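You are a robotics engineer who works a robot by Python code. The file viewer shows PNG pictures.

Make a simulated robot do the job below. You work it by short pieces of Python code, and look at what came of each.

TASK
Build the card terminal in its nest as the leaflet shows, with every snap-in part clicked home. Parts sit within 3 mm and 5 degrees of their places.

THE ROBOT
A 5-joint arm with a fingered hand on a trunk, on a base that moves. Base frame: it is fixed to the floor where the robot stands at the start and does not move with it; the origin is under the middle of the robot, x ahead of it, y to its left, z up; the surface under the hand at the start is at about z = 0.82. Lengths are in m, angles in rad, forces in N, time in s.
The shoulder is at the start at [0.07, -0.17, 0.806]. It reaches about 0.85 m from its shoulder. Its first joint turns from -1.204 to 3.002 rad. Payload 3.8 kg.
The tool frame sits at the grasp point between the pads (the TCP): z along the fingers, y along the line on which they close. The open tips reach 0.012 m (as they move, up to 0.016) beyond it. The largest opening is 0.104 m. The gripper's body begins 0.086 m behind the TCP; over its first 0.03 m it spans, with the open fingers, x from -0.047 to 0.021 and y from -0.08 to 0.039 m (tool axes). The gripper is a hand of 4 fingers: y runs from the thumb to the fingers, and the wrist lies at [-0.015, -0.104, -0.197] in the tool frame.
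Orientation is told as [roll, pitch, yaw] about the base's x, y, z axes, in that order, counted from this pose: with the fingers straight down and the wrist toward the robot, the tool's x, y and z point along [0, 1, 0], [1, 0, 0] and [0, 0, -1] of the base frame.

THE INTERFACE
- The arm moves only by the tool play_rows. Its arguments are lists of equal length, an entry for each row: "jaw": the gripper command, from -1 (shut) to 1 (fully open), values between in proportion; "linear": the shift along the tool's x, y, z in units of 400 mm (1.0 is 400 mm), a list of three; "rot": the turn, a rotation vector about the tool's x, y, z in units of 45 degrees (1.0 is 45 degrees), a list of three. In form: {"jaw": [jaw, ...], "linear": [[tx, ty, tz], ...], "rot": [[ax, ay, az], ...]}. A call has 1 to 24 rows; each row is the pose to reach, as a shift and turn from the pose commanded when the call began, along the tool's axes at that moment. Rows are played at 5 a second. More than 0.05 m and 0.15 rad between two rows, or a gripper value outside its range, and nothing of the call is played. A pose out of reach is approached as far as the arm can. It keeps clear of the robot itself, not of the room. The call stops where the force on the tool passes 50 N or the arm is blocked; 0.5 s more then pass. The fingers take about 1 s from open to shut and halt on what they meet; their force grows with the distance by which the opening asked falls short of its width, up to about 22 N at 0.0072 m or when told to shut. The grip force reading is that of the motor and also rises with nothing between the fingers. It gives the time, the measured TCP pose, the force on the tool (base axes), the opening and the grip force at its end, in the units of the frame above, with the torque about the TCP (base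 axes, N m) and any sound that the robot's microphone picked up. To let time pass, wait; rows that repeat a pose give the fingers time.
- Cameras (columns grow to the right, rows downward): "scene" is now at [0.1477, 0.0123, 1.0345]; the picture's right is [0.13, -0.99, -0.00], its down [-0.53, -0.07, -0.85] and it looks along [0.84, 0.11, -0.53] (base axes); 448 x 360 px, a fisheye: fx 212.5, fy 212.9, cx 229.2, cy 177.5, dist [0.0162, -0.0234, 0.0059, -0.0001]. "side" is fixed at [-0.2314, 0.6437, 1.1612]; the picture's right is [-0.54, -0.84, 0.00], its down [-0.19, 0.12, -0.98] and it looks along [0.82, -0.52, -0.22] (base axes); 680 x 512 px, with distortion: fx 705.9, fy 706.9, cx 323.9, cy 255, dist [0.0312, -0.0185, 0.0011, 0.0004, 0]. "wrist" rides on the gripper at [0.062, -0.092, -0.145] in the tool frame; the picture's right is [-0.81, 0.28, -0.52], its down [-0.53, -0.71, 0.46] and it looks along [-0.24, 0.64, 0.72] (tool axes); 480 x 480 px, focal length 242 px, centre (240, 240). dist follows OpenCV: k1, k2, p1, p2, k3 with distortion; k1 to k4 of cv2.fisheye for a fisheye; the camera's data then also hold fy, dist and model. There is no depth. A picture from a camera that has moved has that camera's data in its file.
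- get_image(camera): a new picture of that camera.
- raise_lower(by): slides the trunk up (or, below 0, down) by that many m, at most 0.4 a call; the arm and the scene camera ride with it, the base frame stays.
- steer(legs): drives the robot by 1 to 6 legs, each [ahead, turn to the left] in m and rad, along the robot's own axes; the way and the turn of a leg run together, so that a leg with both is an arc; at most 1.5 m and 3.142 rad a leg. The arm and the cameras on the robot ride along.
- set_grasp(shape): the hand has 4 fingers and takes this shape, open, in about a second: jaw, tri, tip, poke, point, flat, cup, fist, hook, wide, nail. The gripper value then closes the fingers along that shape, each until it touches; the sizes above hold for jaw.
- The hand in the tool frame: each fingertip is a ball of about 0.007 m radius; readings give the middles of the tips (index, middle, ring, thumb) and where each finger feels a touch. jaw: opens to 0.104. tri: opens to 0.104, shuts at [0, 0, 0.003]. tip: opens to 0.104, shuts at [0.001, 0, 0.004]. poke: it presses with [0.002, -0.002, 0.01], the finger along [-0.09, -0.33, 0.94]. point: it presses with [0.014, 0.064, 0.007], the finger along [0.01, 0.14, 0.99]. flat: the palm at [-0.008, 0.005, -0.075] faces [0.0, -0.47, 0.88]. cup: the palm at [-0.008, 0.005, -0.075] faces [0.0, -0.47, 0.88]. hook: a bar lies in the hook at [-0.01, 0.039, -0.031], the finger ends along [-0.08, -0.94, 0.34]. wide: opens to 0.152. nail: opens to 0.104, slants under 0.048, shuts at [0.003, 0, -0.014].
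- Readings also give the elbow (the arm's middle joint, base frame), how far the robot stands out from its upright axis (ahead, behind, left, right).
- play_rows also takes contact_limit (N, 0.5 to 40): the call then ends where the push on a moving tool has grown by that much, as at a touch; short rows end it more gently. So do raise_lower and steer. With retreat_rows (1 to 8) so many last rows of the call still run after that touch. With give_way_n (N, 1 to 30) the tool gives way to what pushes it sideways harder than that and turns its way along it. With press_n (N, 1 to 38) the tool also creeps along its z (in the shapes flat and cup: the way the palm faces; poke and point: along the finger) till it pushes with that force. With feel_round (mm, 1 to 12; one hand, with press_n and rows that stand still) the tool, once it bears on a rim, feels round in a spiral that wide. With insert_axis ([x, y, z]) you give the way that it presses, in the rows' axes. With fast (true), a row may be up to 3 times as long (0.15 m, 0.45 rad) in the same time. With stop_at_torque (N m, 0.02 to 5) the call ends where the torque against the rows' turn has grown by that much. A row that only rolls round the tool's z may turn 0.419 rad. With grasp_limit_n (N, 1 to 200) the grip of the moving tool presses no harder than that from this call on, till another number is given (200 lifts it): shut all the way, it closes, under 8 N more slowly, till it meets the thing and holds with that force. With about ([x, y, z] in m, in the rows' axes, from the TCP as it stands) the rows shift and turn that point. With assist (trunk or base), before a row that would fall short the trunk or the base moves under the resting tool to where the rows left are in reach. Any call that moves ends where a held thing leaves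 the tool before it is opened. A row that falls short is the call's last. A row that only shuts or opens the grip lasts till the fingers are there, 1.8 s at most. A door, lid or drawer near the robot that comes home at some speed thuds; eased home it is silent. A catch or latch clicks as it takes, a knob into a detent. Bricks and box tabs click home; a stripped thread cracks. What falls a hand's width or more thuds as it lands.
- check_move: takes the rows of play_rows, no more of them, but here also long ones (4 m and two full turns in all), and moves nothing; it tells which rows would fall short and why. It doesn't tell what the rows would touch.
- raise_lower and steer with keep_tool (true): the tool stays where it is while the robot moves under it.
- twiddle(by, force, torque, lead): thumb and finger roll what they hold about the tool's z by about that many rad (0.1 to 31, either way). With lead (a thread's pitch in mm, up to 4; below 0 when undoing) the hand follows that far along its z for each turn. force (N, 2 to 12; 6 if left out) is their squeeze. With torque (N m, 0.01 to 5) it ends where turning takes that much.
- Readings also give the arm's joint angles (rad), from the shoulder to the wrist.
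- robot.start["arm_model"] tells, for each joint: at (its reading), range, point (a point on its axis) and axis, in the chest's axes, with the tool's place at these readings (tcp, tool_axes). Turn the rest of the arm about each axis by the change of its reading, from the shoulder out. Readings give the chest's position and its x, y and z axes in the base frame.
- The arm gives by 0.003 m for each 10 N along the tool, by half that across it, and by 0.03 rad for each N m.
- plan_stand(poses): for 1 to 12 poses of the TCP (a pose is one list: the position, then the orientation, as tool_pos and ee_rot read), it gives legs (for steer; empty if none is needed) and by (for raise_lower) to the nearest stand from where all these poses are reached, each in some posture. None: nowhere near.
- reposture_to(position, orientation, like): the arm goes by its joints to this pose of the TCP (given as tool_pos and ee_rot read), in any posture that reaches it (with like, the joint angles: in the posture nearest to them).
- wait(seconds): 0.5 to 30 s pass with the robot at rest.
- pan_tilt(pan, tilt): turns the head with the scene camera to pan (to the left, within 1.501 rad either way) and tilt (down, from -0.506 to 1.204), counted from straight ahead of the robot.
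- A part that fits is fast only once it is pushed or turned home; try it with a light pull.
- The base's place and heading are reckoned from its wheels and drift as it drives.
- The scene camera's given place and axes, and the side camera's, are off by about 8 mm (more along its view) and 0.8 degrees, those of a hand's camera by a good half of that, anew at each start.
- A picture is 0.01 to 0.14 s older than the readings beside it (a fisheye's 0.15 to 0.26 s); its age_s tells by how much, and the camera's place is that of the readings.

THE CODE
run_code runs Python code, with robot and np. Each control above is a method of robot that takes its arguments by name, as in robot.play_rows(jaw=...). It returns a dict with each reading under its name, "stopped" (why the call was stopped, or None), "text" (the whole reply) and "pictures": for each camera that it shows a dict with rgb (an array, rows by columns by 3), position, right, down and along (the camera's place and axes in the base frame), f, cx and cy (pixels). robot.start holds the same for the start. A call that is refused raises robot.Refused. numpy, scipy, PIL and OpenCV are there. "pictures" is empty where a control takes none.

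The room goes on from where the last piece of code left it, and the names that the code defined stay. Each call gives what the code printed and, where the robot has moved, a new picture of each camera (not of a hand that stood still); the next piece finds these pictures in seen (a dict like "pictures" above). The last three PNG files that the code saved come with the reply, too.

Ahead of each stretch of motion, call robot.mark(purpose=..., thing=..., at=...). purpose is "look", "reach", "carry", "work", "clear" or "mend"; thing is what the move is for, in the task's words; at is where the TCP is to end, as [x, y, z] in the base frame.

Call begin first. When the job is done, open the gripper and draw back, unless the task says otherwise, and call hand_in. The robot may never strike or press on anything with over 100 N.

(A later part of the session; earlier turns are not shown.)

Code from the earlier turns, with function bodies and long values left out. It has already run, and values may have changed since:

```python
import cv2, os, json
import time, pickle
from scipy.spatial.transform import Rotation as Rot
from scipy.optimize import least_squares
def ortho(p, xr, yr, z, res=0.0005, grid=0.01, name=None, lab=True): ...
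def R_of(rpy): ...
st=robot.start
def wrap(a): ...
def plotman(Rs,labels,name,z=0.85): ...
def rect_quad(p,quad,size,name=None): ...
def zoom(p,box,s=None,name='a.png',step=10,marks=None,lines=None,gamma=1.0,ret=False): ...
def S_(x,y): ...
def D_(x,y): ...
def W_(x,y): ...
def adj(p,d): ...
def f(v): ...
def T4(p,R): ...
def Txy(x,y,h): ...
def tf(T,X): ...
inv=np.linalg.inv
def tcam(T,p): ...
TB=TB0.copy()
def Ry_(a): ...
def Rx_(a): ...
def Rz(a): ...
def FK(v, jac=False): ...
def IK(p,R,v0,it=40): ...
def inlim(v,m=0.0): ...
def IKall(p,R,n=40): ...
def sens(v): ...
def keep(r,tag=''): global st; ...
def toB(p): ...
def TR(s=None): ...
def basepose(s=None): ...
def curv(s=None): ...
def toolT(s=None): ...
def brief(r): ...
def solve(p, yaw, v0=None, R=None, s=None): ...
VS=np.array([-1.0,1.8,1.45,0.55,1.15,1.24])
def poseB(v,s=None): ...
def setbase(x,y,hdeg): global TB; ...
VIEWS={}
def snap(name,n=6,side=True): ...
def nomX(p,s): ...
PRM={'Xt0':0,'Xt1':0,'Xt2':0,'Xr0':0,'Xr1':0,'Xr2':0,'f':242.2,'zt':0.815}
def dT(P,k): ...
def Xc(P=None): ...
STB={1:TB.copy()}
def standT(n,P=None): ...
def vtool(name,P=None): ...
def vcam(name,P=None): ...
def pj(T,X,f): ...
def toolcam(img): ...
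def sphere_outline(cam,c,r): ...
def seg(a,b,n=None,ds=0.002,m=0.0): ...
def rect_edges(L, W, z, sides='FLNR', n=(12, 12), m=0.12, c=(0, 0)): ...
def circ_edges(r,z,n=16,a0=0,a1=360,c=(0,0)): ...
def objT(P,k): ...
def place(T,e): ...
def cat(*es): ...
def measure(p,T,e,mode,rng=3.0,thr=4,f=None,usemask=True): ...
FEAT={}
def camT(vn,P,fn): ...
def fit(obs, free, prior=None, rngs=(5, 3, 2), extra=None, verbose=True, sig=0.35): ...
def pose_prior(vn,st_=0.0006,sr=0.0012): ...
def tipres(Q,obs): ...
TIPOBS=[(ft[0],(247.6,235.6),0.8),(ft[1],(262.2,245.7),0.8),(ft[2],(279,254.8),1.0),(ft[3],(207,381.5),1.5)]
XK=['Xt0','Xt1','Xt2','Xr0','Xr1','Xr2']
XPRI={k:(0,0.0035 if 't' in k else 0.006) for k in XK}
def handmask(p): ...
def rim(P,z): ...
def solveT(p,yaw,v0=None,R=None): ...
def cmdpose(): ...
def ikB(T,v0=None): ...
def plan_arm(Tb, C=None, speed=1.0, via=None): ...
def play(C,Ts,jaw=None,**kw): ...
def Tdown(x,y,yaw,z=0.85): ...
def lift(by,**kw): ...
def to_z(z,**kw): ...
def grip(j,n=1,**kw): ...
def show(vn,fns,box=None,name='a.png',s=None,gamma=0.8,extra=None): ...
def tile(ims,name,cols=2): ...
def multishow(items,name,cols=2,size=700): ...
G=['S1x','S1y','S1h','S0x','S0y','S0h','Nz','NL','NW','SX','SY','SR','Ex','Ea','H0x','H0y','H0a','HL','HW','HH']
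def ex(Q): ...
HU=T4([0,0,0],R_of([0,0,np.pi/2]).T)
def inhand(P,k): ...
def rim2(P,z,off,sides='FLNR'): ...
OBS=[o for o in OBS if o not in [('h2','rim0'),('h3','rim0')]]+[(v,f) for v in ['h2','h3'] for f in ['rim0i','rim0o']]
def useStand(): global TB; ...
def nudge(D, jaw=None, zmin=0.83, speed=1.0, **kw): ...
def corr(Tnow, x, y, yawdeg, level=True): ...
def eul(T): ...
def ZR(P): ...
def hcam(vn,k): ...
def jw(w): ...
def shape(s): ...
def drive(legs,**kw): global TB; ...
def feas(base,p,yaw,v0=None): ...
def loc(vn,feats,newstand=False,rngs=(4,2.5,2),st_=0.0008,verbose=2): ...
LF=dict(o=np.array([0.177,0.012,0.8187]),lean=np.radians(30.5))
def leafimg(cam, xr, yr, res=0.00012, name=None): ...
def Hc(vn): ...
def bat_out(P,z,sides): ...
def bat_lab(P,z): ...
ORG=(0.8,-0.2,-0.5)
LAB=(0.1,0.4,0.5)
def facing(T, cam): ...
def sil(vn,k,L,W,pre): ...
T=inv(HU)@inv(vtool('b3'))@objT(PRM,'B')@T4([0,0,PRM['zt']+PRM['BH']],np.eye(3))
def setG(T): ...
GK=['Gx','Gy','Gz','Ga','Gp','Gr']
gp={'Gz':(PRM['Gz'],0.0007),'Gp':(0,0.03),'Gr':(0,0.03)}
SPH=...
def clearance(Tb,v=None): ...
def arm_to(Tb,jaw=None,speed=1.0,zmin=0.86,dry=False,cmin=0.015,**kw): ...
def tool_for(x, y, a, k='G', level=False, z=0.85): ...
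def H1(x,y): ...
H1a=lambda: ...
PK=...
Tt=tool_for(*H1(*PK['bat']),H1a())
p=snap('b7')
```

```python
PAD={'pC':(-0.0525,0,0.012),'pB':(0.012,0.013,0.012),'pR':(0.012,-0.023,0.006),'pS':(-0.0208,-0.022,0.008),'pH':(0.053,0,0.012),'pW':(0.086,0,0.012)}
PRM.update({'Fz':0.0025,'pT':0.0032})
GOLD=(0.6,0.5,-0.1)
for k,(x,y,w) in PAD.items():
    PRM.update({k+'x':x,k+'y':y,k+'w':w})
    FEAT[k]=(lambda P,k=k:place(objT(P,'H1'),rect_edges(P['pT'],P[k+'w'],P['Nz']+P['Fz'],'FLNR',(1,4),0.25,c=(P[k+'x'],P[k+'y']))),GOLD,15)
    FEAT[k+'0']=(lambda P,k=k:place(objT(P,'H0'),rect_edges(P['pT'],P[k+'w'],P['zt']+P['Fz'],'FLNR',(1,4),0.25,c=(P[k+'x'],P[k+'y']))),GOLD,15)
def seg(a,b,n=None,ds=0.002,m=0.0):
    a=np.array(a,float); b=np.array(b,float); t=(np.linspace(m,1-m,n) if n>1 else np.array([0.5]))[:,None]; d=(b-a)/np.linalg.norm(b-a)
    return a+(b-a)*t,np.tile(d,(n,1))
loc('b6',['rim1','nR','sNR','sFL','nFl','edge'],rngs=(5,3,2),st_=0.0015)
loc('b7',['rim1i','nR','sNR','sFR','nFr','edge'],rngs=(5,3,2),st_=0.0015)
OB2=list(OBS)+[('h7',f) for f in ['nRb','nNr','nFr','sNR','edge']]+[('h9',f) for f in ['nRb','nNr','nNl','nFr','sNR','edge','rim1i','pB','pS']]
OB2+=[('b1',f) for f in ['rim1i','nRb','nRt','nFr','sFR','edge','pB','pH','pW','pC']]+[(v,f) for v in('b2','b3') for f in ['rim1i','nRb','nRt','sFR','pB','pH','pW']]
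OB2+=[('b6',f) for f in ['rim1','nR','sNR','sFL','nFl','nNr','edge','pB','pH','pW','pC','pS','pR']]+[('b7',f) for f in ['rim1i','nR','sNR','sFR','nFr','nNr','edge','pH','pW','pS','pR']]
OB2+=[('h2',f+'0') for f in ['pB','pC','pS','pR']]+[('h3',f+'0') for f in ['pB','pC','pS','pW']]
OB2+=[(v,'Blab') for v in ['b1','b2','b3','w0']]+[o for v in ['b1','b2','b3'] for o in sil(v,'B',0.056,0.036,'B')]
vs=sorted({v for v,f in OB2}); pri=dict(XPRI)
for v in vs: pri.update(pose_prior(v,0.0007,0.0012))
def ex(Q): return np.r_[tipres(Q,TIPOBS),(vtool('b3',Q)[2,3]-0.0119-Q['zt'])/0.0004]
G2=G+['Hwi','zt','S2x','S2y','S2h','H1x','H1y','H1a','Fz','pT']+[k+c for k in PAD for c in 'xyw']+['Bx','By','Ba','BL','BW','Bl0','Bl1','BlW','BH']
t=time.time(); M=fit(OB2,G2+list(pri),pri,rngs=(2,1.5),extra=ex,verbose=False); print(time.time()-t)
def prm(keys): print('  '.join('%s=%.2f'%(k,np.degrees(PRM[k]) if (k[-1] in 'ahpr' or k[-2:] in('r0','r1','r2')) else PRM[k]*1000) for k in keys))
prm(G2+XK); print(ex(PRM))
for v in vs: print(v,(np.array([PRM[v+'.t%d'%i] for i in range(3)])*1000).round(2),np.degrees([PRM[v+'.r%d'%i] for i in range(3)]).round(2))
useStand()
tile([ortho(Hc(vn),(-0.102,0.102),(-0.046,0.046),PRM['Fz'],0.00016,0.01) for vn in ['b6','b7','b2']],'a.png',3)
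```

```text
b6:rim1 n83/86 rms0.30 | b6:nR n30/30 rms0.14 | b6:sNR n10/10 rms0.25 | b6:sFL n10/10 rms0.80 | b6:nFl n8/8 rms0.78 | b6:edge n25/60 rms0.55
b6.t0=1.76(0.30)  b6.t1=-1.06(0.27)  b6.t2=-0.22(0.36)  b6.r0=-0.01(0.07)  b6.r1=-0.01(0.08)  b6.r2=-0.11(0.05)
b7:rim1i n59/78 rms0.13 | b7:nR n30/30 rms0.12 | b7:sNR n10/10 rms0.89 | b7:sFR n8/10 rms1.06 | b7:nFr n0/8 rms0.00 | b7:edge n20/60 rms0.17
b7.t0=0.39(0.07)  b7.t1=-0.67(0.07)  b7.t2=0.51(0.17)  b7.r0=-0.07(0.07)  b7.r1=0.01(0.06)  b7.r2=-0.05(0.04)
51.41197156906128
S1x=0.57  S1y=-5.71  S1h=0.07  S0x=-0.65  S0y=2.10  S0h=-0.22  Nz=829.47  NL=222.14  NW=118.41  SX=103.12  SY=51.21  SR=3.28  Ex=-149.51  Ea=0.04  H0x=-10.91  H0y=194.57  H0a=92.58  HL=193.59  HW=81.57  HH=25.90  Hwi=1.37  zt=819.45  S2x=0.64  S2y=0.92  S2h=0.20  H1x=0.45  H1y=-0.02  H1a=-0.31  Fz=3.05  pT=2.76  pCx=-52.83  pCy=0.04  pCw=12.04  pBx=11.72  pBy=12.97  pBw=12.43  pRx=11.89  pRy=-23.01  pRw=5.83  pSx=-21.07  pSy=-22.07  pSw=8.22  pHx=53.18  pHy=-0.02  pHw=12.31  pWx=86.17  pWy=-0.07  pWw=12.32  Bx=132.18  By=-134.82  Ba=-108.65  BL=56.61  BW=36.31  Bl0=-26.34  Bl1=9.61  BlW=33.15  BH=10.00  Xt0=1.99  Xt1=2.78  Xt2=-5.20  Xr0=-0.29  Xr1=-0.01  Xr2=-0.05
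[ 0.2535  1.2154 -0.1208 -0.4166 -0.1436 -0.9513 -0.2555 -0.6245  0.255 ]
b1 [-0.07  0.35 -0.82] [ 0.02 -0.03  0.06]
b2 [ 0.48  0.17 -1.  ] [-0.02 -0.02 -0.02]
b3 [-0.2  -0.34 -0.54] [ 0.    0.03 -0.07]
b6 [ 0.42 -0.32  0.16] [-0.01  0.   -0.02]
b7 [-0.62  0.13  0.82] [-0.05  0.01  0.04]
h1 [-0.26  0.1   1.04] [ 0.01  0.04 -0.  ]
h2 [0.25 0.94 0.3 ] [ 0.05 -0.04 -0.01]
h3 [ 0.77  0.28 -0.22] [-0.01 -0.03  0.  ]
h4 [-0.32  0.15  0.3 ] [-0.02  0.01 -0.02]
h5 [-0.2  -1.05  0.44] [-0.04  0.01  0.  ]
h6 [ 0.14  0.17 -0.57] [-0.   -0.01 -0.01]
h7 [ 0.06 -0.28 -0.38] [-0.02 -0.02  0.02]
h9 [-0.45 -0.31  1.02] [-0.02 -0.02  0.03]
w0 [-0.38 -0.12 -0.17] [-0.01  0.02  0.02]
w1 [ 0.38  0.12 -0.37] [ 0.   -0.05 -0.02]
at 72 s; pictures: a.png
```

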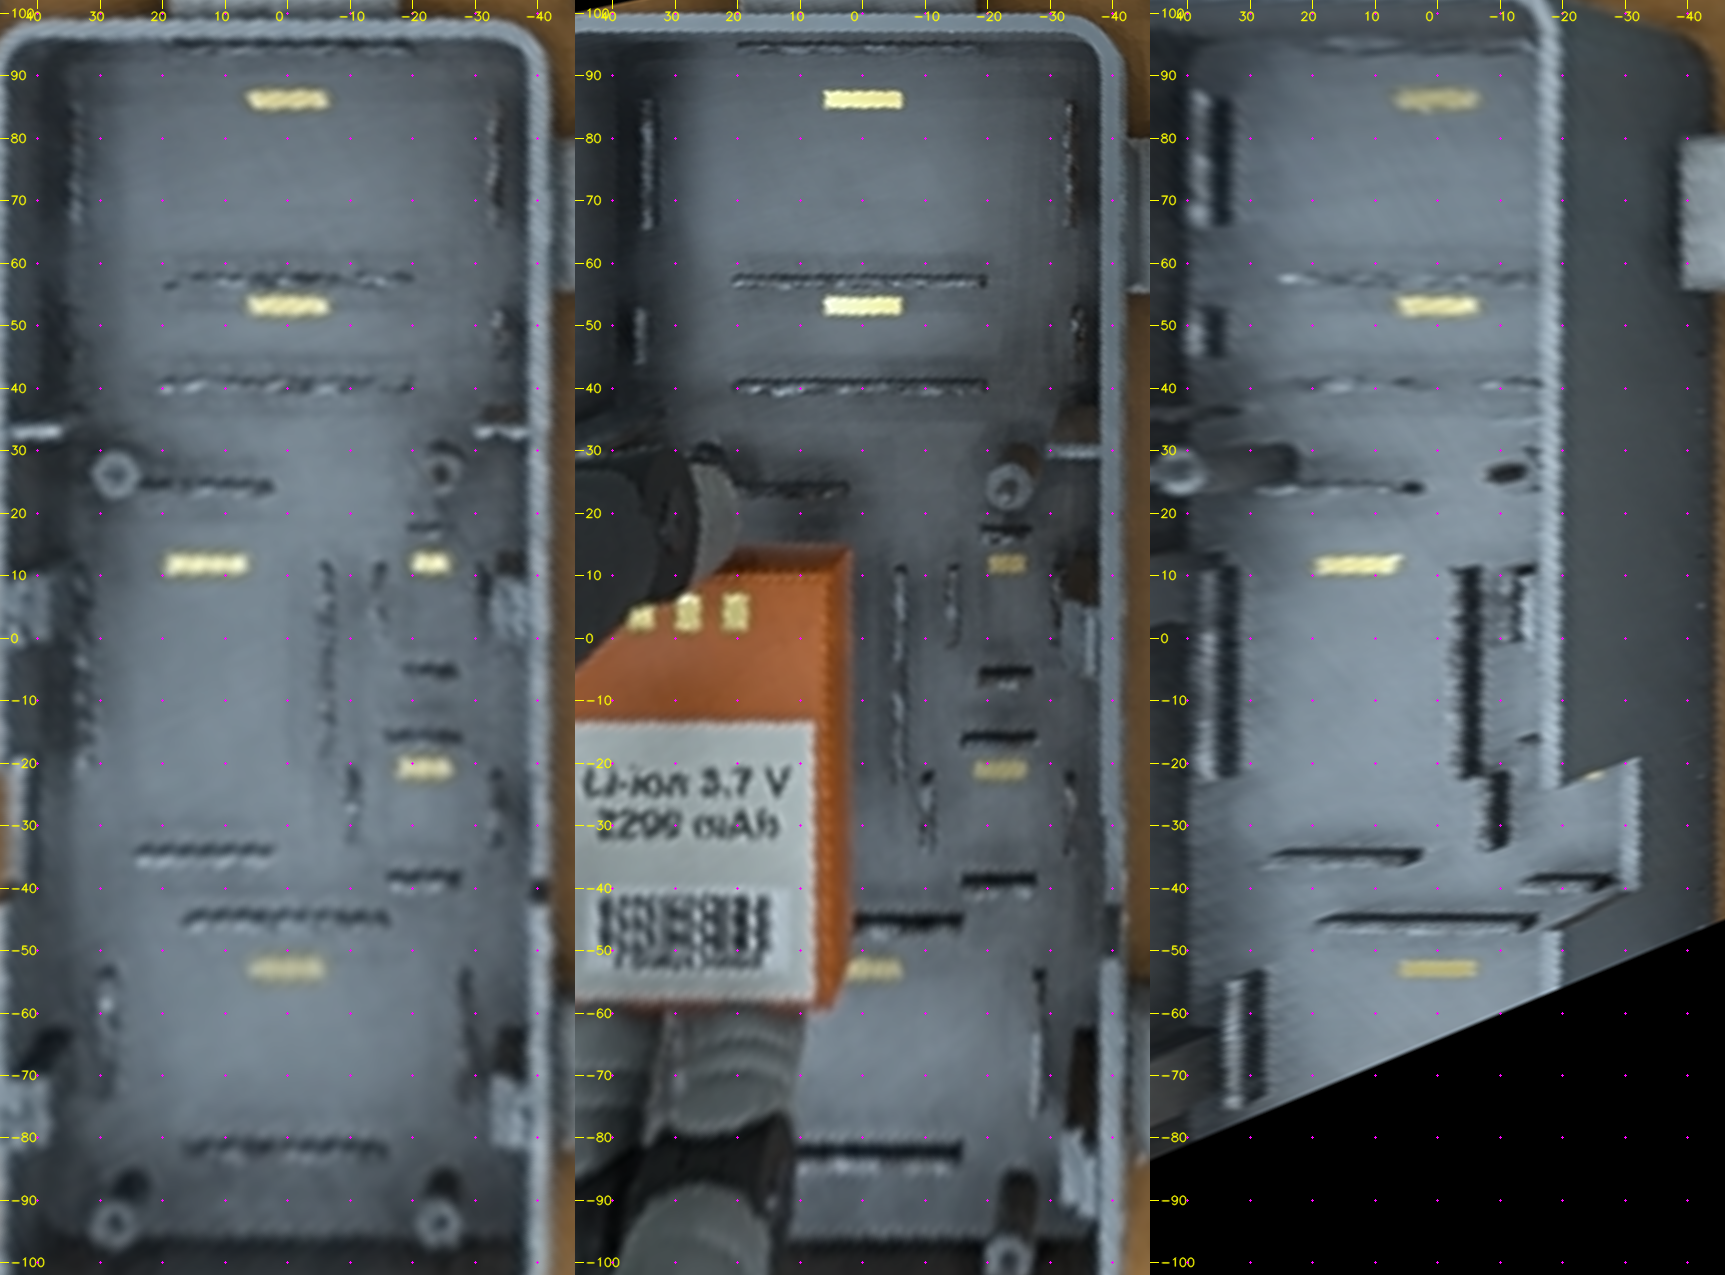

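```python
PK={'bat':(-0.005,0.013),'card':(-0.063,0),'red':(0.006,-0.023),'spk':(-0.027,-0.022),'head':(0.049,0),'well':(0.076,0)}
NOMASK=set()
_measure=measure
import inspect
def fit(obs,free,prior=None,rngs=(5,3,2),extra=None,verbose=True,sig=0.35):
    prior=prior or {}; P=dict(PRM); free=list(dict.fromkeys(free))
    for k in free: P.setdefault(k,0.0)
    for rng in rngs:
        M=[]
        for vn,fn in obs:
            F=FEAT[fn]; tg,n,ok=measure(VIEWS[vn],camT(vn,P,fn),F[0](P),F[1],rng,F[2],P['f'],fn not in NOMASK); M.append((vn,fn,tg[ok],n[ok],ok))
        def res(x,split=False):
            Q=dict(P); Q.update(zip(free,x)); cT={}; cE={}; r=[]
            for vn,fn,tg,n,ok in M:
                kk=(vn,FEAT[fn][3:])
                if kk not in cT: cT[kk]=camT(vn,Q,fn)
                if fn not in cE: cE[fn]=FEAT[fn][0](Q)[0]
                r.append(((pj(cT[kk],cE[fn][ok],Q['f'])-tg)*n).sum(1))
            if split: return r
            r=np.concatenate(r)/sig; r=np.sign(r)*np.sqrt(2*np.log1p(r*r/2))*0.6
            pr=[(Q[k]-m)/s_ for k,(m,s_) in prior.items()]
            return np.r_[r,pr,extra(Q) if extra else []]
        s=least_squares(res,[P[k] for k in free],x_scale=[100 if k=='f' else 1 for k in free],max_nfev=25)
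        P.update(zip(free,s.x))
    PRM.update({k:P[k] for k in free})
    sd=np.sqrt(np.diag(np.linalg.pinv(s.jac.T@s.jac)))
    if verbose:
        print(' | '.join('%s:%s %d/%d %.2f'%(m[0],m[1],len(r),len(m[4]),np.sqrt(np.mean(r**2)) if len(r) else 0) for m,r in zip(M,res(s.x,True))))
        def sh(k,v): return np.degrees(v) if (k[-1] in 'ahpr' or k[-2:] in('r0','r1','r2')) else (v if k=='f' else v*1000)
        print('  '.join('%s=%.2f(%.2f)'%(k,sh(k,P[k]),sh(k,e)) for k,e in zip(free,sd) if verbose==2 or '.' not in k))
    return M
FEAT['GBlab']=(lambda P:place(inhand(P,'G'),rect_edges(P['Bl1']-P['Bl0'],P['BlW'],0,'FNR',(10,10),0.1,c=((P['Bl0']+P['Bl1'])/2,0))),LAB,20,'tool'); NOMASK.add('GBlab')
T=inv(HU)@inv(vtool('b3'))@objT(PRM,'B')@T4([0,0,PRM['zt']+PRM['BH']],np.eye(3)); print(eul(T))
gp={'Gz':(T[2,3]-0.0005,0.0007),'Gp':(0,0.03),'Gr':(0,0.03)}
for v in ['b4','b5','b6','b7']: fit([(v,f) for f in ['GBlab','GBb','GBt']],GK,gp,rngs=(2,1.5))
def inH(vn,k='G'):
    T=inv(T4([PRM['H1x'],PRM['H1y'],PRM['Nz']],Rz(PRM['H1a'])))@vtool(vn)@inhand(PRM,k); print('part in housing frame',eul(T)); return vtool(vn)@inhand(PRM,k)
TP=inH('b7')
```

```text
[-1.13 -2.09 -2.  ] mm [ -0.02  -0.22 -90.07] deg
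b4:GBlab 30/30 0.14 | b4:GBb 18/24 0.13 | b4:GBt 13/24 0.24
Gx=-1.82(0.19)  Gy=-0.57(0.34)  Gz=-2.27(0.62)  Ga=-90.35(0.35)  Gp=-0.39(0.59)  Gr=0.97(0.71)
b5:GBlab 30/30 0.18 | b5:GBb 18/24 0.18 | b5:GBt 7/24 0.17
Gx=-1.98(0.20)  Gy=-1.47(0.35)  Gz=-2.18(0.63)  Ga=-90.27(0.34)  Gp=-0.35(0.59)  Gr=0.27(0.74)
b6:GBlab 30/30 0.23 | b6:GBb 16/24 0.45 | b6:GBt 7/24 0.15
Gx=-1.22(0.22)  Gy=-1.35(0.36)  Gz=-2.28(0.65)  Ga=-89.45(0.39)  Gp=-0.81(0.60)  Gr=0.42(0.85)
b7:GBlab 30/30 0.12 | b7:GBb 15/24 0.16 | b7:GBt 7/24 0.22
Gx=-1.58(0.21)  Gy=-1.28(0.37)  Gz=-2.45(0.66)  Ga=-89.87(0.35)  Gp=-0.63(0.59)  Gr=-0.08(0.75)
part in housing frame [-2.87 12.43 42.31] mm [-0.13 -0.67  0.04] deg
at 72 s; pictures: none, as the robot has not moved
```

```python
nudge(corr(TP,*H1(*PK['bat']),H1a(),level=False))
lift(-0.034,contact_limit=5)
p=snap('b8'); print(st['fingertips'])
loc('b8',['rim1i','nR','sNR','edge','pH','pW','pS','pR'],st_=0.0012,verbose=1)
fit([('b8',f) for f in ['GBlab','GBb','GBt']],GK,gp,rngs=(3,2,1.5)); TP=inH('b8')
tile([show('b8',['GBlab','GBb','GBt','rim1i'],(140,200,320,400),None,4),zoom(p['side'],(310,280,470,380),5,None,ret=True)],'a.png')
```

```text
nudge mm [-2.1227  0.587   0.1341]
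t 73.0 stop None | tcp [ -5.2  15.4 874.1] rpy [  0.11   0.06 179.57] | F [-0.1, 0.1, -0.2] M [0.0, 0.01, -0.05] | w 0.049 gf 12.2 | base [-449.9 -403.4] 90.24 chest 1.1971
   >> touch: [[0.0092, 0.0262, 0.004], [-0.009, 0.0261, 0.0039], -, [0.0012, -0.0301, 0.0025]]
   >> joints allow a turn about the tool's z of: [0.0, -0.175]
t 75.4 stop the force on the tool changed by as much as was asked; the commanded pose is now the measured one | tcp [ -5.9  16.1 846.6] rpy [  0.     0.11 179.57] | F [-0.7, 0.2, 1.3] M [0.02, -0.04, 0.02] | w 0.0493 gf 11.6 | base [-449.9 -403.4] 90.24 chest 1.1718
   >> touch: [[0.0093, 0.0263, 0.0038], [-0.0095, 0.0267, 0.004], -, [0.0003, -0.03, 0.0024]]
   >> stopped: the force on the tool changed by as much as was asked; the commanded pose is now the measured one
[[0.0096, 0.0307, 0.0047], [-0.0087, 0.0314, 0.004], [-0.0242, -0.004, -0.0659], [0.0001, -0.0346, 0.003]]
b8:rim1i 52/78 0.21 | b8:nR 30/30 0.40 | b8:sNR 10/10 0.81 | b8:edge 20/60 0.11 | b8:pH 10/10 0.13 | b8:pW 10/10 0.33 | b8:pS 10/10 0.59 | b8:pR 10/10 0.26

b8:GBlab 30/30 0.23 | b8:GBb 13/24 0.50 | b8:GBt 12/24 0.66
Gx=-1.29(0.22)  Gy=-0.76(0.40)  Gz=-2.52(0.68)  Ga=-90.82(0.38)  Gp=-0.84(0.61)  Gr=1.81(0.80)
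part in housing frame [-5.63 13.43 15.14] mm [ 1.86 -0.87 -1.06] deg
at 75 s; pictures: scene, wrist, side, a.png
```

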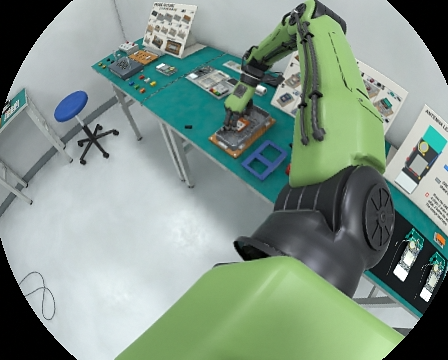

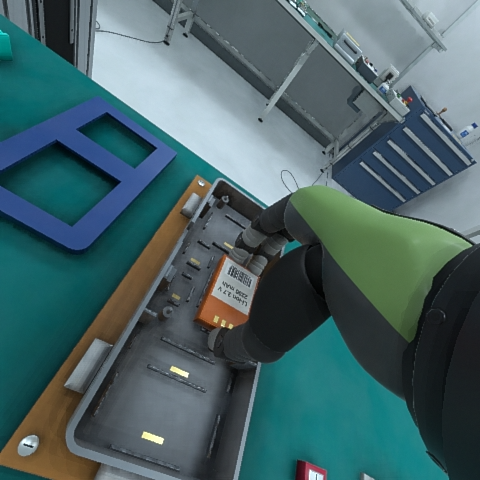

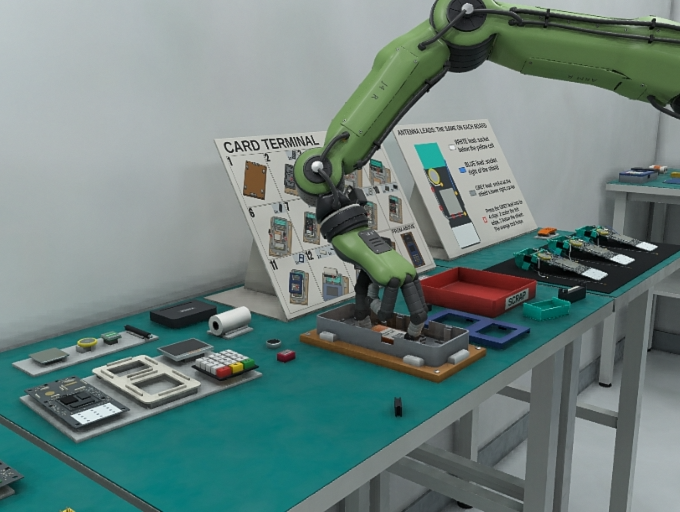

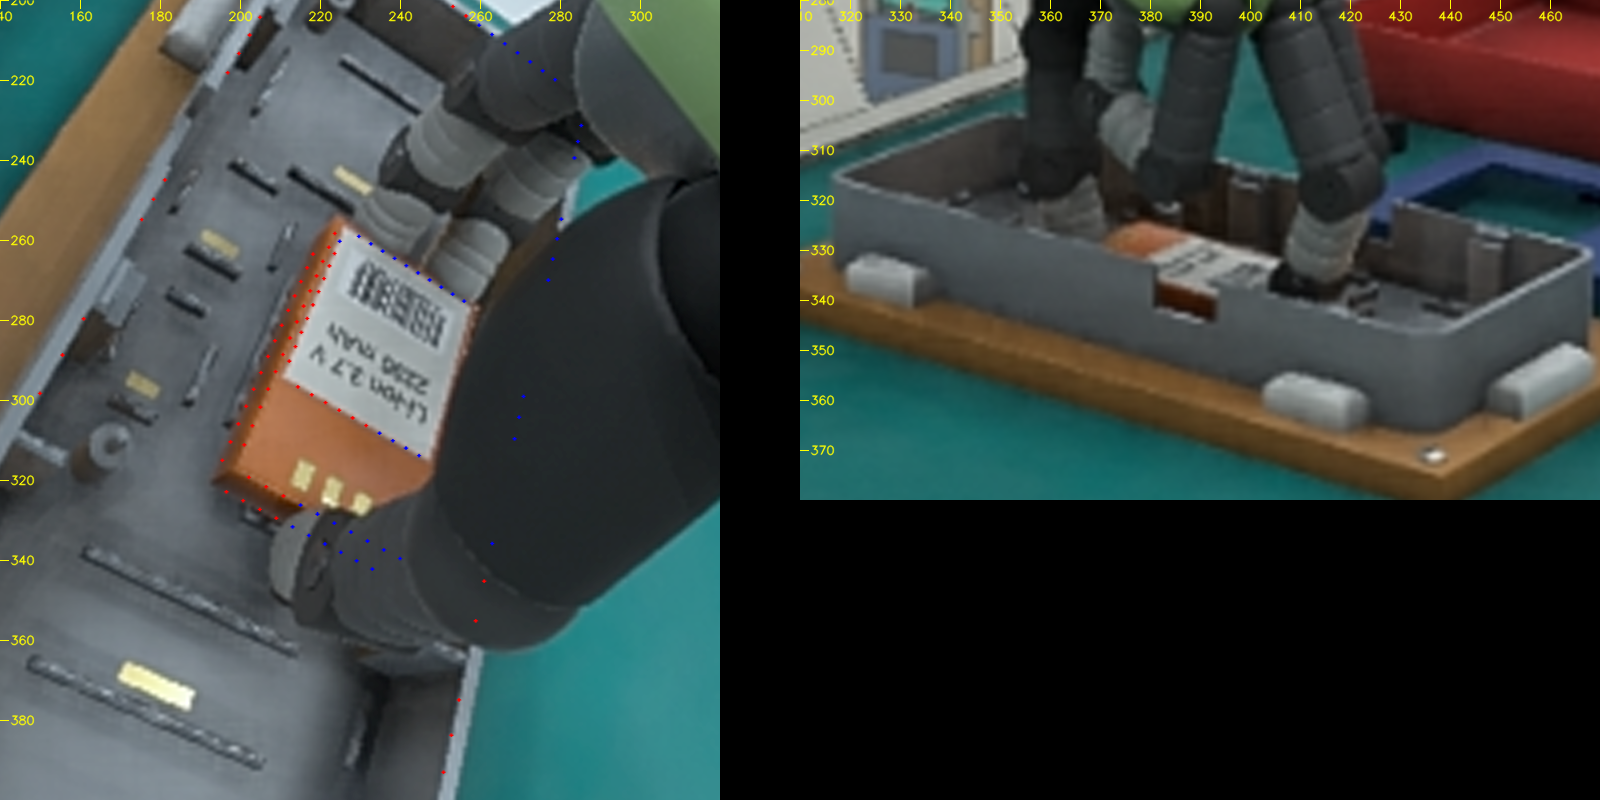

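```python
grip(jw(0.062))
robot.mark(purpose='work',thing='battery',at=toB([-0.005,0.013,0.854]).tolist())
lift(0.016)
p=snap('b9',side=False)
loc('b9',['rim1i','nR','sNR','edge','pH','pW','pS','pR'],st_=0.0012,verbose=1)
def inHs(P,k): return T4([P['H1x'],P['H1y'],P['Nz']],Rz(P['H1a']))@objT(P,k)
def setP(k,x,y,z,a=0): PRM.update({k+'x':x,k+'y':y,k+'z':z,k+'a':np.radians(a),k+'p':0,k+'r':0})
setP('B1',-0.005,0.013,0.014)
FEAT['B1lab']=(lambda P:place(inHs(P,'B1'),bat_lab(P,0)),LAB,20)
FEAT['B1b']=(lambda P:place(inHs(P,'B1'),bat_out(P,-P['BH']+0.003,'RF')),ORG,15)
FEAT['B1t']=(lambda P:place(inHs(P,'B1'),bat_out(P,0,'RF')),(0.6,0.4,0.2),10)
fit([('b9','B1lab'),('b9','B1t')],['B1x','B1y','B1z','B1a'],{'B1x':(-0.005,0.001),'B1y':(0.013,0.001)},rngs=(3,2))
show('b9',['B1lab','B1t','rim1i'],(140,200,320,400),'a.png');
```

```text
t 76.7 stop None | tcp [ -4.7  15.  848. ] rpy [  0.     0.06 179.57] | F [2.3, -0.2, 1.6] M [0.01, 0.02, 0.05] | w 0.0606 gf 0.0 | base [-449.9 -403.4] 90.24 chest 1.1718
   >> mean force: [0.19, -0.12, 0.89]
   >> touch: [[0.0039, 0.0395, 0.0107], -, -, -]
   >> joints allow a turn about the tool's z of: [0.0, -0.175]
   tips [[0.0081, 0.0371, 0.0045], [-0.0088, 0.0372, 0.0036], [-0.0253, -0.0075, -0.0558], [-0.0003, -0.0387, 0.0029]]
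t 77.6 stop None | tcp [ -6.3  16.  863.6] rpy [  0.11  -0.23 179.57] | F [-0.3, -0.4, -0.1] M [0.02, -0.02, 0.0] | w 0.0611 gf 0.1 | base [-449.9 -403.4] 90.24 chest 1.1867
b9:rim1i 58/78 0.22 | b9:nR 30/30 0.21 | b9:sNR 9/10 0.70 | b9:edge 21/60 0.17 | b9:pH 10/10 0.12 | b9:pW 10/10 0.29 | b9:pS 10/10 0.09 | b9:pR 10/10 0.18

b9:B1lab 33/40 0.17 | b9:B1t 18/24 1.23
B1x=-5.64(0.37)  B1y=13.25(0.24)  B1z=13.38(0.71)  B1a=0.53(0.40)
at 78 s; pictures: scene, wrist, side, a.png
```

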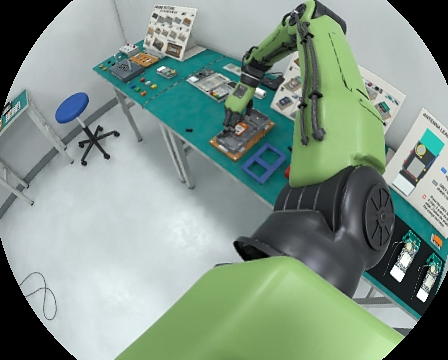

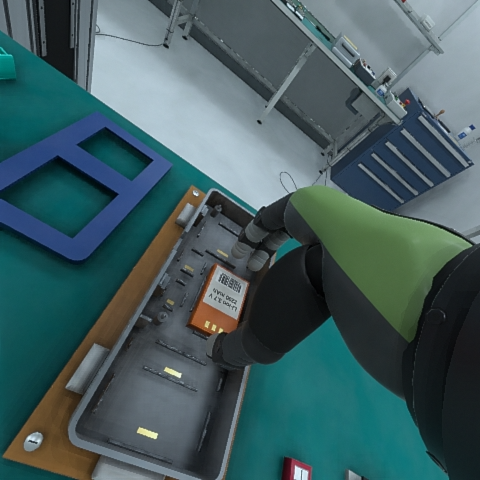

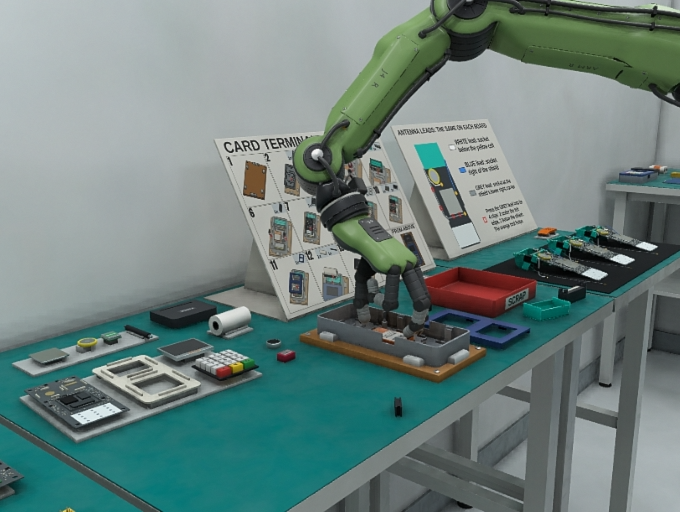

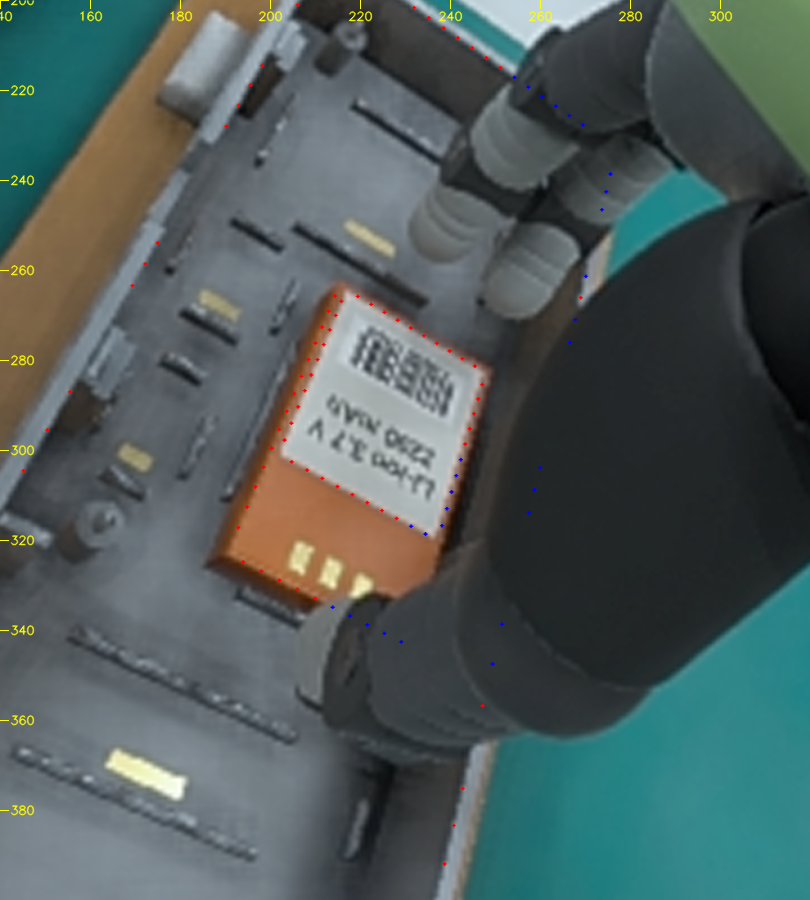

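```python
grip(jw(0.006))
r=lift(-0.018,contact_limit=18); print(r['fingertips'])
p=snap('b10'); zoom(p['side'],(310,260,470,380),6,'a.png')
```

```text
t 79.5 stop None | tcp [ -6.2  15.9 863.8] rpy [  0.11  -0.11 179.57] | F [0.4, -0.3, 0.1] M [0.0, 0.01, 0.04] | w 0.0063 gf 0.1 | base [-449.9 -403.4] 90.24 chest 1.1867
   >> mean force: [0.19, 0.09, -0.2]
   >> joints allow a turn about the tool's z of: [0.0, -0.175]
   tips [[0.008, 0.0092, 0.0042], [-0.0091, 0.0086, 0.003], [-0.0253, -0.0075, -0.0558], [0.0004, -0.0101, 0.0019]]
t 81.1 stop the force on the tool changed by as much as was asked; the commanded pose is now the measured one | tcp [ -4.4  17.4 856. ] rpy [  0.11   0.   179.63] | F [1.2, -1.3, 4.2] M [-0.02, -0.04, -0.01] | w 0.0072 gf 0.0 | base [-449.9 -403.4] 90.24 chest 1.1747
   >> touch: [[0.0053, 0.0106, 0.0118], -, -, [0.0043, -0.0134, 0.0115]]
   >> heard: snap
   >> stopped: the force on the tool changed by as much as was asked; the commanded pose is now the measured one
[[0.0088, 0.01, 0.0042], [-0.0097, 0.0099, 0.004], [-0.0251, -0.0067, -0.0554], [0.0015, -0.0097, 0.0036]]
at 85 s; pictures: scene, wrist, side, a.png
```

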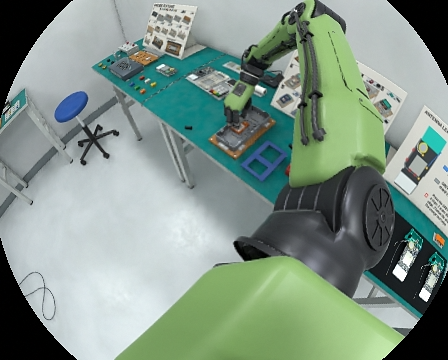

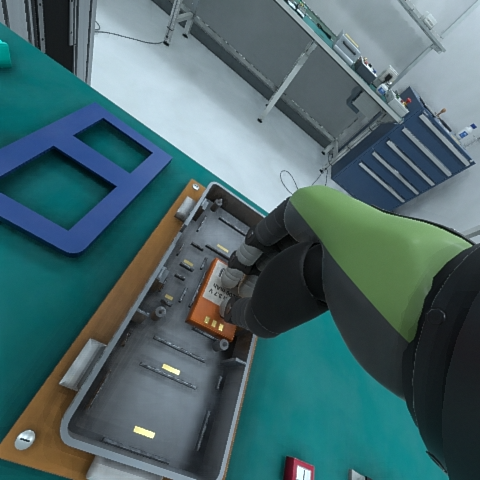

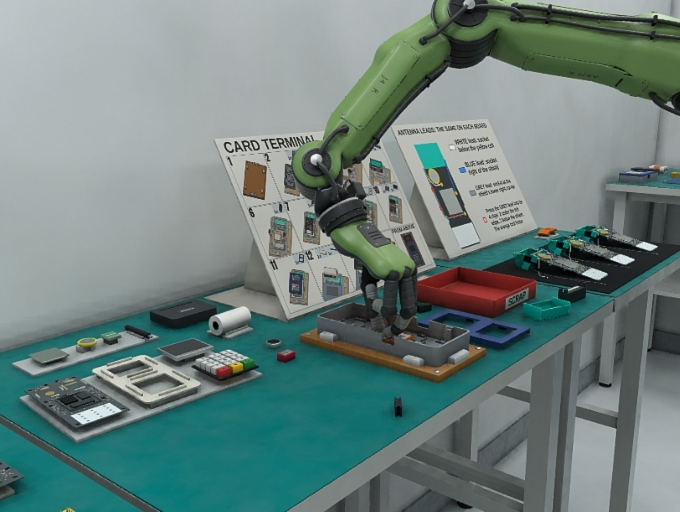

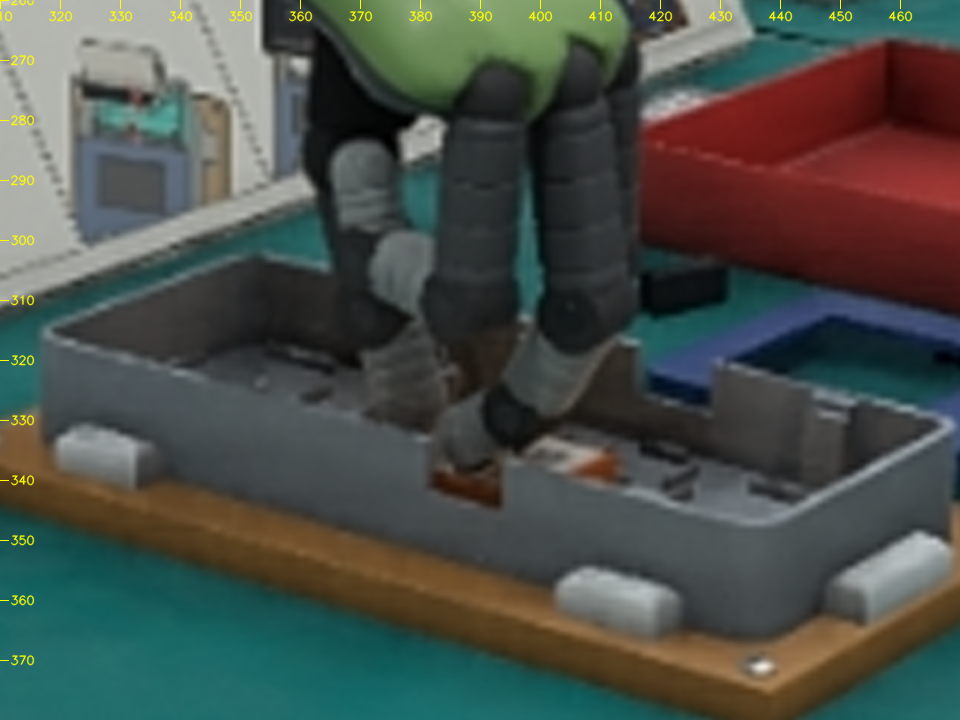

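```python
robot.mark(purpose='clear',thing='battery',at=toB([-0.005,0.013,0.93]).tolist())
def margin(base,p,yaw,v0=None):
    Ti=inv(Txy(base[0],base[1],np.radians(base[2]))); pr=tf(Ti,p); v=IK(pr,Ti[:3,:3]@R_of([0,0,np.radians(yaw)]),VS if v0 is None else v0,25)
    if v is None: return -1,None
    Ji=inv(FK(v,True)[2]); c=np.abs(Ji[:5,:2]).max()
    m=min((v[0]+1.19)*2,2.56-v[1],2.51-v[2],v[2]-0.3,2.0-abs(v[3]),3-abs(v[4]),(1.45-v[5])*4,(9-c)*0.08)
    return m,v
def search(tasks,us,vs_,hs,top=5):
    out=[]
    for h in hs:
        for u in us:
            for v in vs_:
                ms=[]
                for p,yaw in tasks:
                    m=margin((u,v,h),p,yaw)[0]; ms.append(m)
                    if m<0: break
                out.append((min(ms),u,v,h,np.round(ms,2).tolist()))
    out.sort(key=lambda a:-a[0])
    for o in out[:top]: print(round(o[0],3),np.round(o[1:4],3),o[4])
    return out
tasks=[([-0.063,0,0.85],0),([0.138,-0.303,0.83],0),([0.083,0.122,0.83],90),([0.0,-0.023,0.85],0),([0.12,0.097,0.83],60),([-0.027,-0.022,0.85],0),([-0.105,-0.272,0.84],-20),([-0.105,-0.368,0.84],-3),([0.07,0,0.85],0)]
search(tasks,[-0.47,-0.49,-0.51,-0.53],np.arange(0.10,0.34,0.02),[5,10,15,20,25,30]);
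search(tasks[:2]+tasks[3:4]+tasks[5:],[-0.47,-0.49,-0.51,-0.53],np.arange(0.10,0.34,0.02),[0,5,10,15,20,25]);
```

```text
-0.007 [-0.51  0.16 25.  ] [-0.01]
-0.007 [-0.47  0.18 10.  ] [-0.01]
-0.009 [-0.47  0.2   5.  ] [-0.01]
-0.018 [-0.47  0.28 15.  ] [-0.02]
-0.019 [-0.53  0.22  5.  ] [-0.02]
0.136 [-0.47  0.26 10.  ] [0.14, 0.21, 0.33, 0.26, 0.35, 0.41, 0.18]
0.122 [-0.49  0.22 15.  ] [0.12, 0.29, 0.31, 0.24, 0.28, 0.45, 0.14]
0.11 [-0.51  0.22 15.  ] [0.18, 0.23, 0.28, 0.3, 0.28, 0.43, 0.11]
0.106 [-0.51  0.24 15.  ] [0.18, 0.11, 0.32, 0.28, 0.33, 0.42, 0.17]
0.094 [-0.47  0.24 10.  ] [0.09, 0.29, 0.32, 0.25, 0.32, 0.43, 0.1]
at 85 s; pictures: none, as the robot has not moved
```

```python
lift(0.225)
robot.mark(purpose='reach',thing='card reader',at=toB([0.138,-0.303,0.832]).tolist())
def Trob(x,y,psi): return TB@TR()@Tdown(x,y,psi)
arm_to(Trob(0.39,-0.36,-10),jaw=jw(0.05))
b=basepose(); print(b,np.degrees(b[2]))
def arc_to(x,y):
    b=basepose(); d=Rz(-b[2])[:2,:2]@(np.array([x,y])-b[:2]); L=np.hypot(*d)
    if d[0]>=0: t=2*np.arctan2(d[1],d[0]); return [L/np.sinc(t/2/np.pi),t]
    t=2*np.arctan2(-d[1],-d[0]); return [-L/np.sinc(t/2/np.pi),t]
l1=arc_to(-0.475,0.255); legs=[l1,[0,np.radians(10)-b[2]-l1[1]]]; print(legs)
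drive(legs)
p=snap('c1'); show('c1',['rim1i','nL','nR','sNL','sNR','sFL','sFR','edge'],(0,0,480,480),'a.png');
```

```text
t 92.7 stop None | tcp [  -5.9   17.2 1079.5] rpy [  0.11  -0.11 179.63] | F [0.7, 0.1, 0.9] M [0.01, 0.03, -0.01] | w 0.0077 gf 0.0 | base [-449.9 -403.4] 90.24 chest 1.3992
rows 17 z min 0.9970 end 1.0130 v [-0.97  1.93  2.19 -0.73  2.07  1.4 ] clear 0.233 leaflet
t 96.6 stop None | tcp [ -90.5  -10.5 1011.6] rpy [ 0.11 -0.06 80.32] | F [-0.1, 0.0, 0.2] M [0.02, -0.01, 0.02] | w 0.0493 gf 0.0 | base [-449.9 -403.4] 90.24 chest 1.4016
   >> joints allow a turn about the tool's z of: [0.0, 0.0]
[-0.4499 -0.4034  1.5749] 90.23632916045527
[[np.float64(0.6589627741093367), np.float64(0.06796619654758183)], [0, np.float64(-1.4683543201114637)]]
odometry [-477.8037  258.047 ] 5.839645937685003 commanded -475.00000000000006 255.0 10.000000000000002
t 104.2 stop None | tcp [ -35.8  -54.6 1012.6] rpy [ 0.06 -0.11 -1.89] | F [0.0, -0.4, -0.5] M [0.01, 0.03, -0.02] | w 0.0493 gf 0.1 | base [-475.  255.] 8.14 chest 1.4008
at 104 s; pictures: scene, wrist, side, a.png
```

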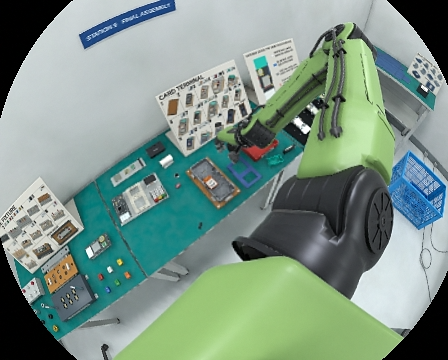

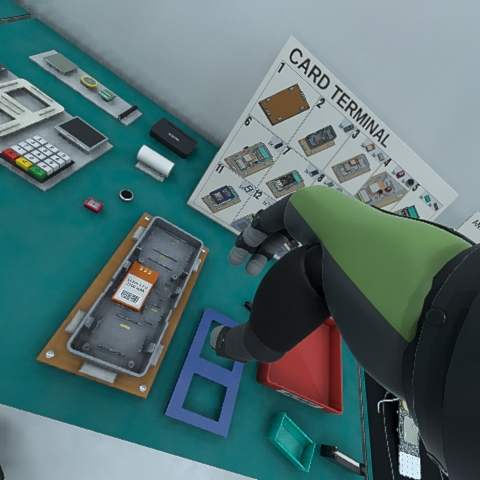

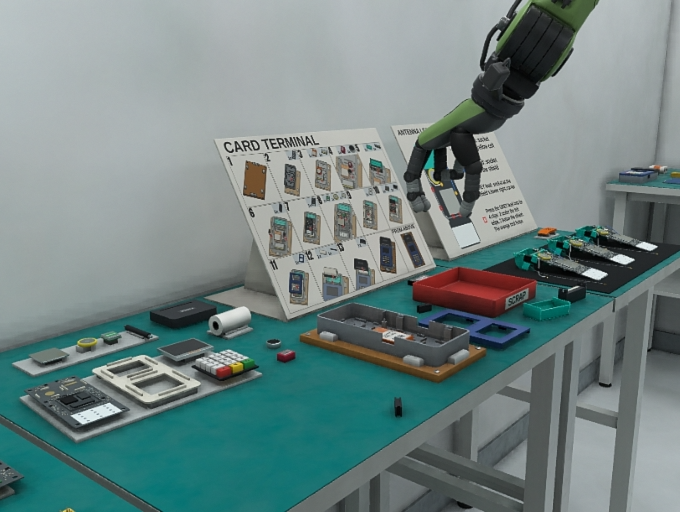

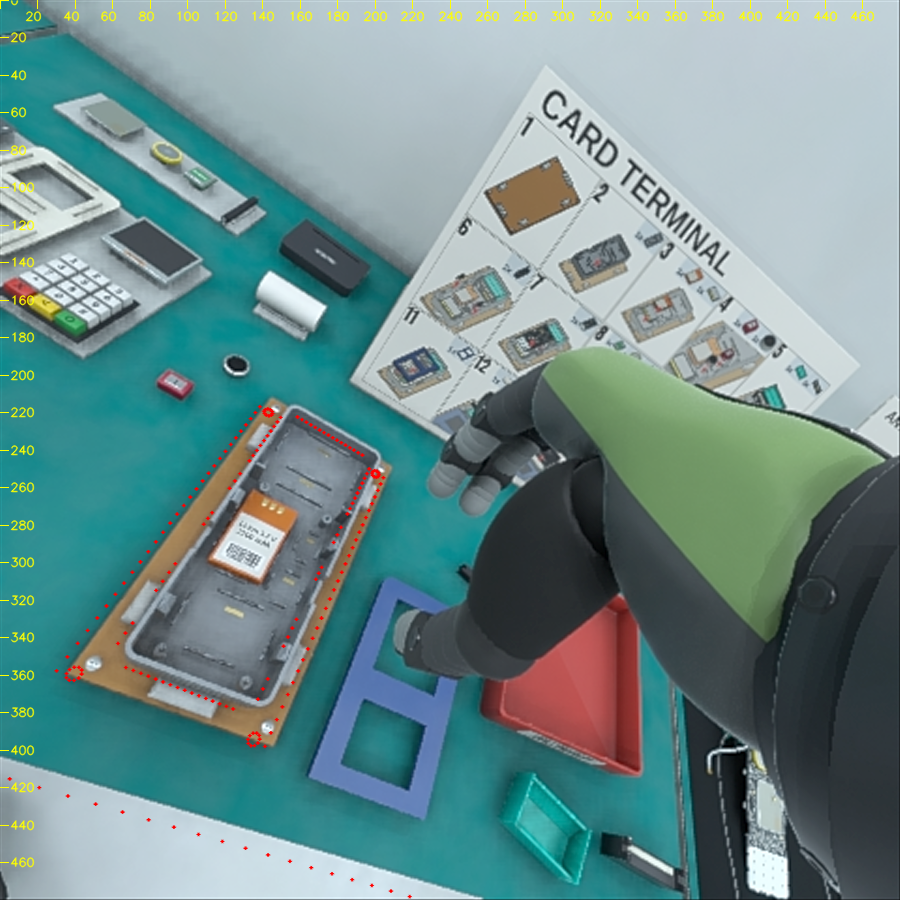

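```python
def coarse(vn,feats,r=0.03,da=2.5,center=(0,0),step=0.002):
    p=VIEWS[vn]; T=vtool(vn)@Xc(); im=cv2.GaussianBlur(p['rgb'].astype(np.float32),(0,0),0.9); hm=handmask(p)
    X=[];D=[];Wt=[]
    for f in feats:
        x,d=FEAT[f][0](PRM); m=FEAT[f][1]
        if isinstance(m,str): continue
        X.append(x);D.append(d);Wt.append(np.tile(m,(len(x),1)))
    X=np.vstack(X);D=np.vstack(D);Wt=np.vstack(Wt); c=np.r_[center,0]; best=(-1e9,)
    g=np.arange(-r,r+1e-6,step); off=np.array([(a,b,0) for a in g for b in g])
    for a in np.radians(np.arange(-da,da+0.01,0.5)):
        Xa=(X-c)@Rz(a).T+c; Da=D@Rz(a).T
        uv0=pj(T,Xa,PRM['f']); t=pj(T,Xa+Da*1e-4,PRM['f'])-uv0; t/=np.linalg.norm(t,axis=1,keepdims=True); n=np.c_[-t[:,1],t[:,0]]
        uv=pj(T,(Xa[None]+off[:,None]).reshape(-1,3),PRM['f']).reshape(len(off),-1,2)
        def smp(q): return cv2.remap(im,q[...,0].astype(np.float32),q[...,1].astype(np.float32),cv2.INTER_LINEAR,borderMode=cv2.BORDER_REPLICATE)
        sc=np.clip(((smp(uv-1.2*n)-smp(uv+1.2*n))*Wt).sum(-1),-15,35)
        ii=np.clip(uv.round().astype(int),0,479); sc*=(hm[ii[...,1],ii[...,0]]==0)&(uv>2).all(-1)&(uv<478).all(-1)
        s=sc.sum(1); i=s.argmax()
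        if s[i]>best[0]: best=(s[i],off[i],a)
    Dm=T4(c+best[1],Rz(best[2]))@T4(-c,np.eye(3)); print('coarse',best[0]/len(X),best[1]*1000,np.degrees(best[2])); return Dm
def newstand(vn,feats,center=(0,0),r=0.03,verbose=1,**kw):
    n=VIEWS[vn]['stand']; Dm=coarse(vn,feats,r=r,center=center); STB[n]=inv(Dm)@standT(n)
    for c in 'xyh': PRM['S%d%s'%(n,c)]=0
    loc(vn,feats,True,rngs=(3,2,1.5),verbose=verbose); b=basepose(); print('base',(b[:2]*1000).round(1),np.degrees(b[2]).round(2))
newstand('c1',['rim1i','nL','nR','sNL','sNR','nNl','nNr','edge'])
c=vcam('c1')
tile([ortho(c,(-0.15,-0.06),(-0.42,-0.22),0.835,0.00025,0.01),ortho(c,(0.19,0.35),(0.04,0.22),0.835,0.00025,0.01),ortho(c,(0.06,0.14),(0.07,0.15),0.827,0.00015,0.01),zoom(c,(260,400,380,480),6,None,ret=True)],'a.png');
```

```text
coarse 29.292451005919368 [ 8. -4.  0.] 0.5
c1:rim1i 78/78 0.34 | c1:nL 30/30 0.24 | c1:nR 30/30 0.11 | c1:sNL 10/10 0.23 | c1:sNR 10/10 0.38 | c1:nNl 8/8 0.15 | c1:nNr 8/8 0.12 | c1:edge 20/60 0.09
S3x=0.75(0.84)  S3y=0.16(0.85)  S3h=0.04(0.10)
base [-480.2  263. ] 7.68
at 104 s; pictures: a.png
```

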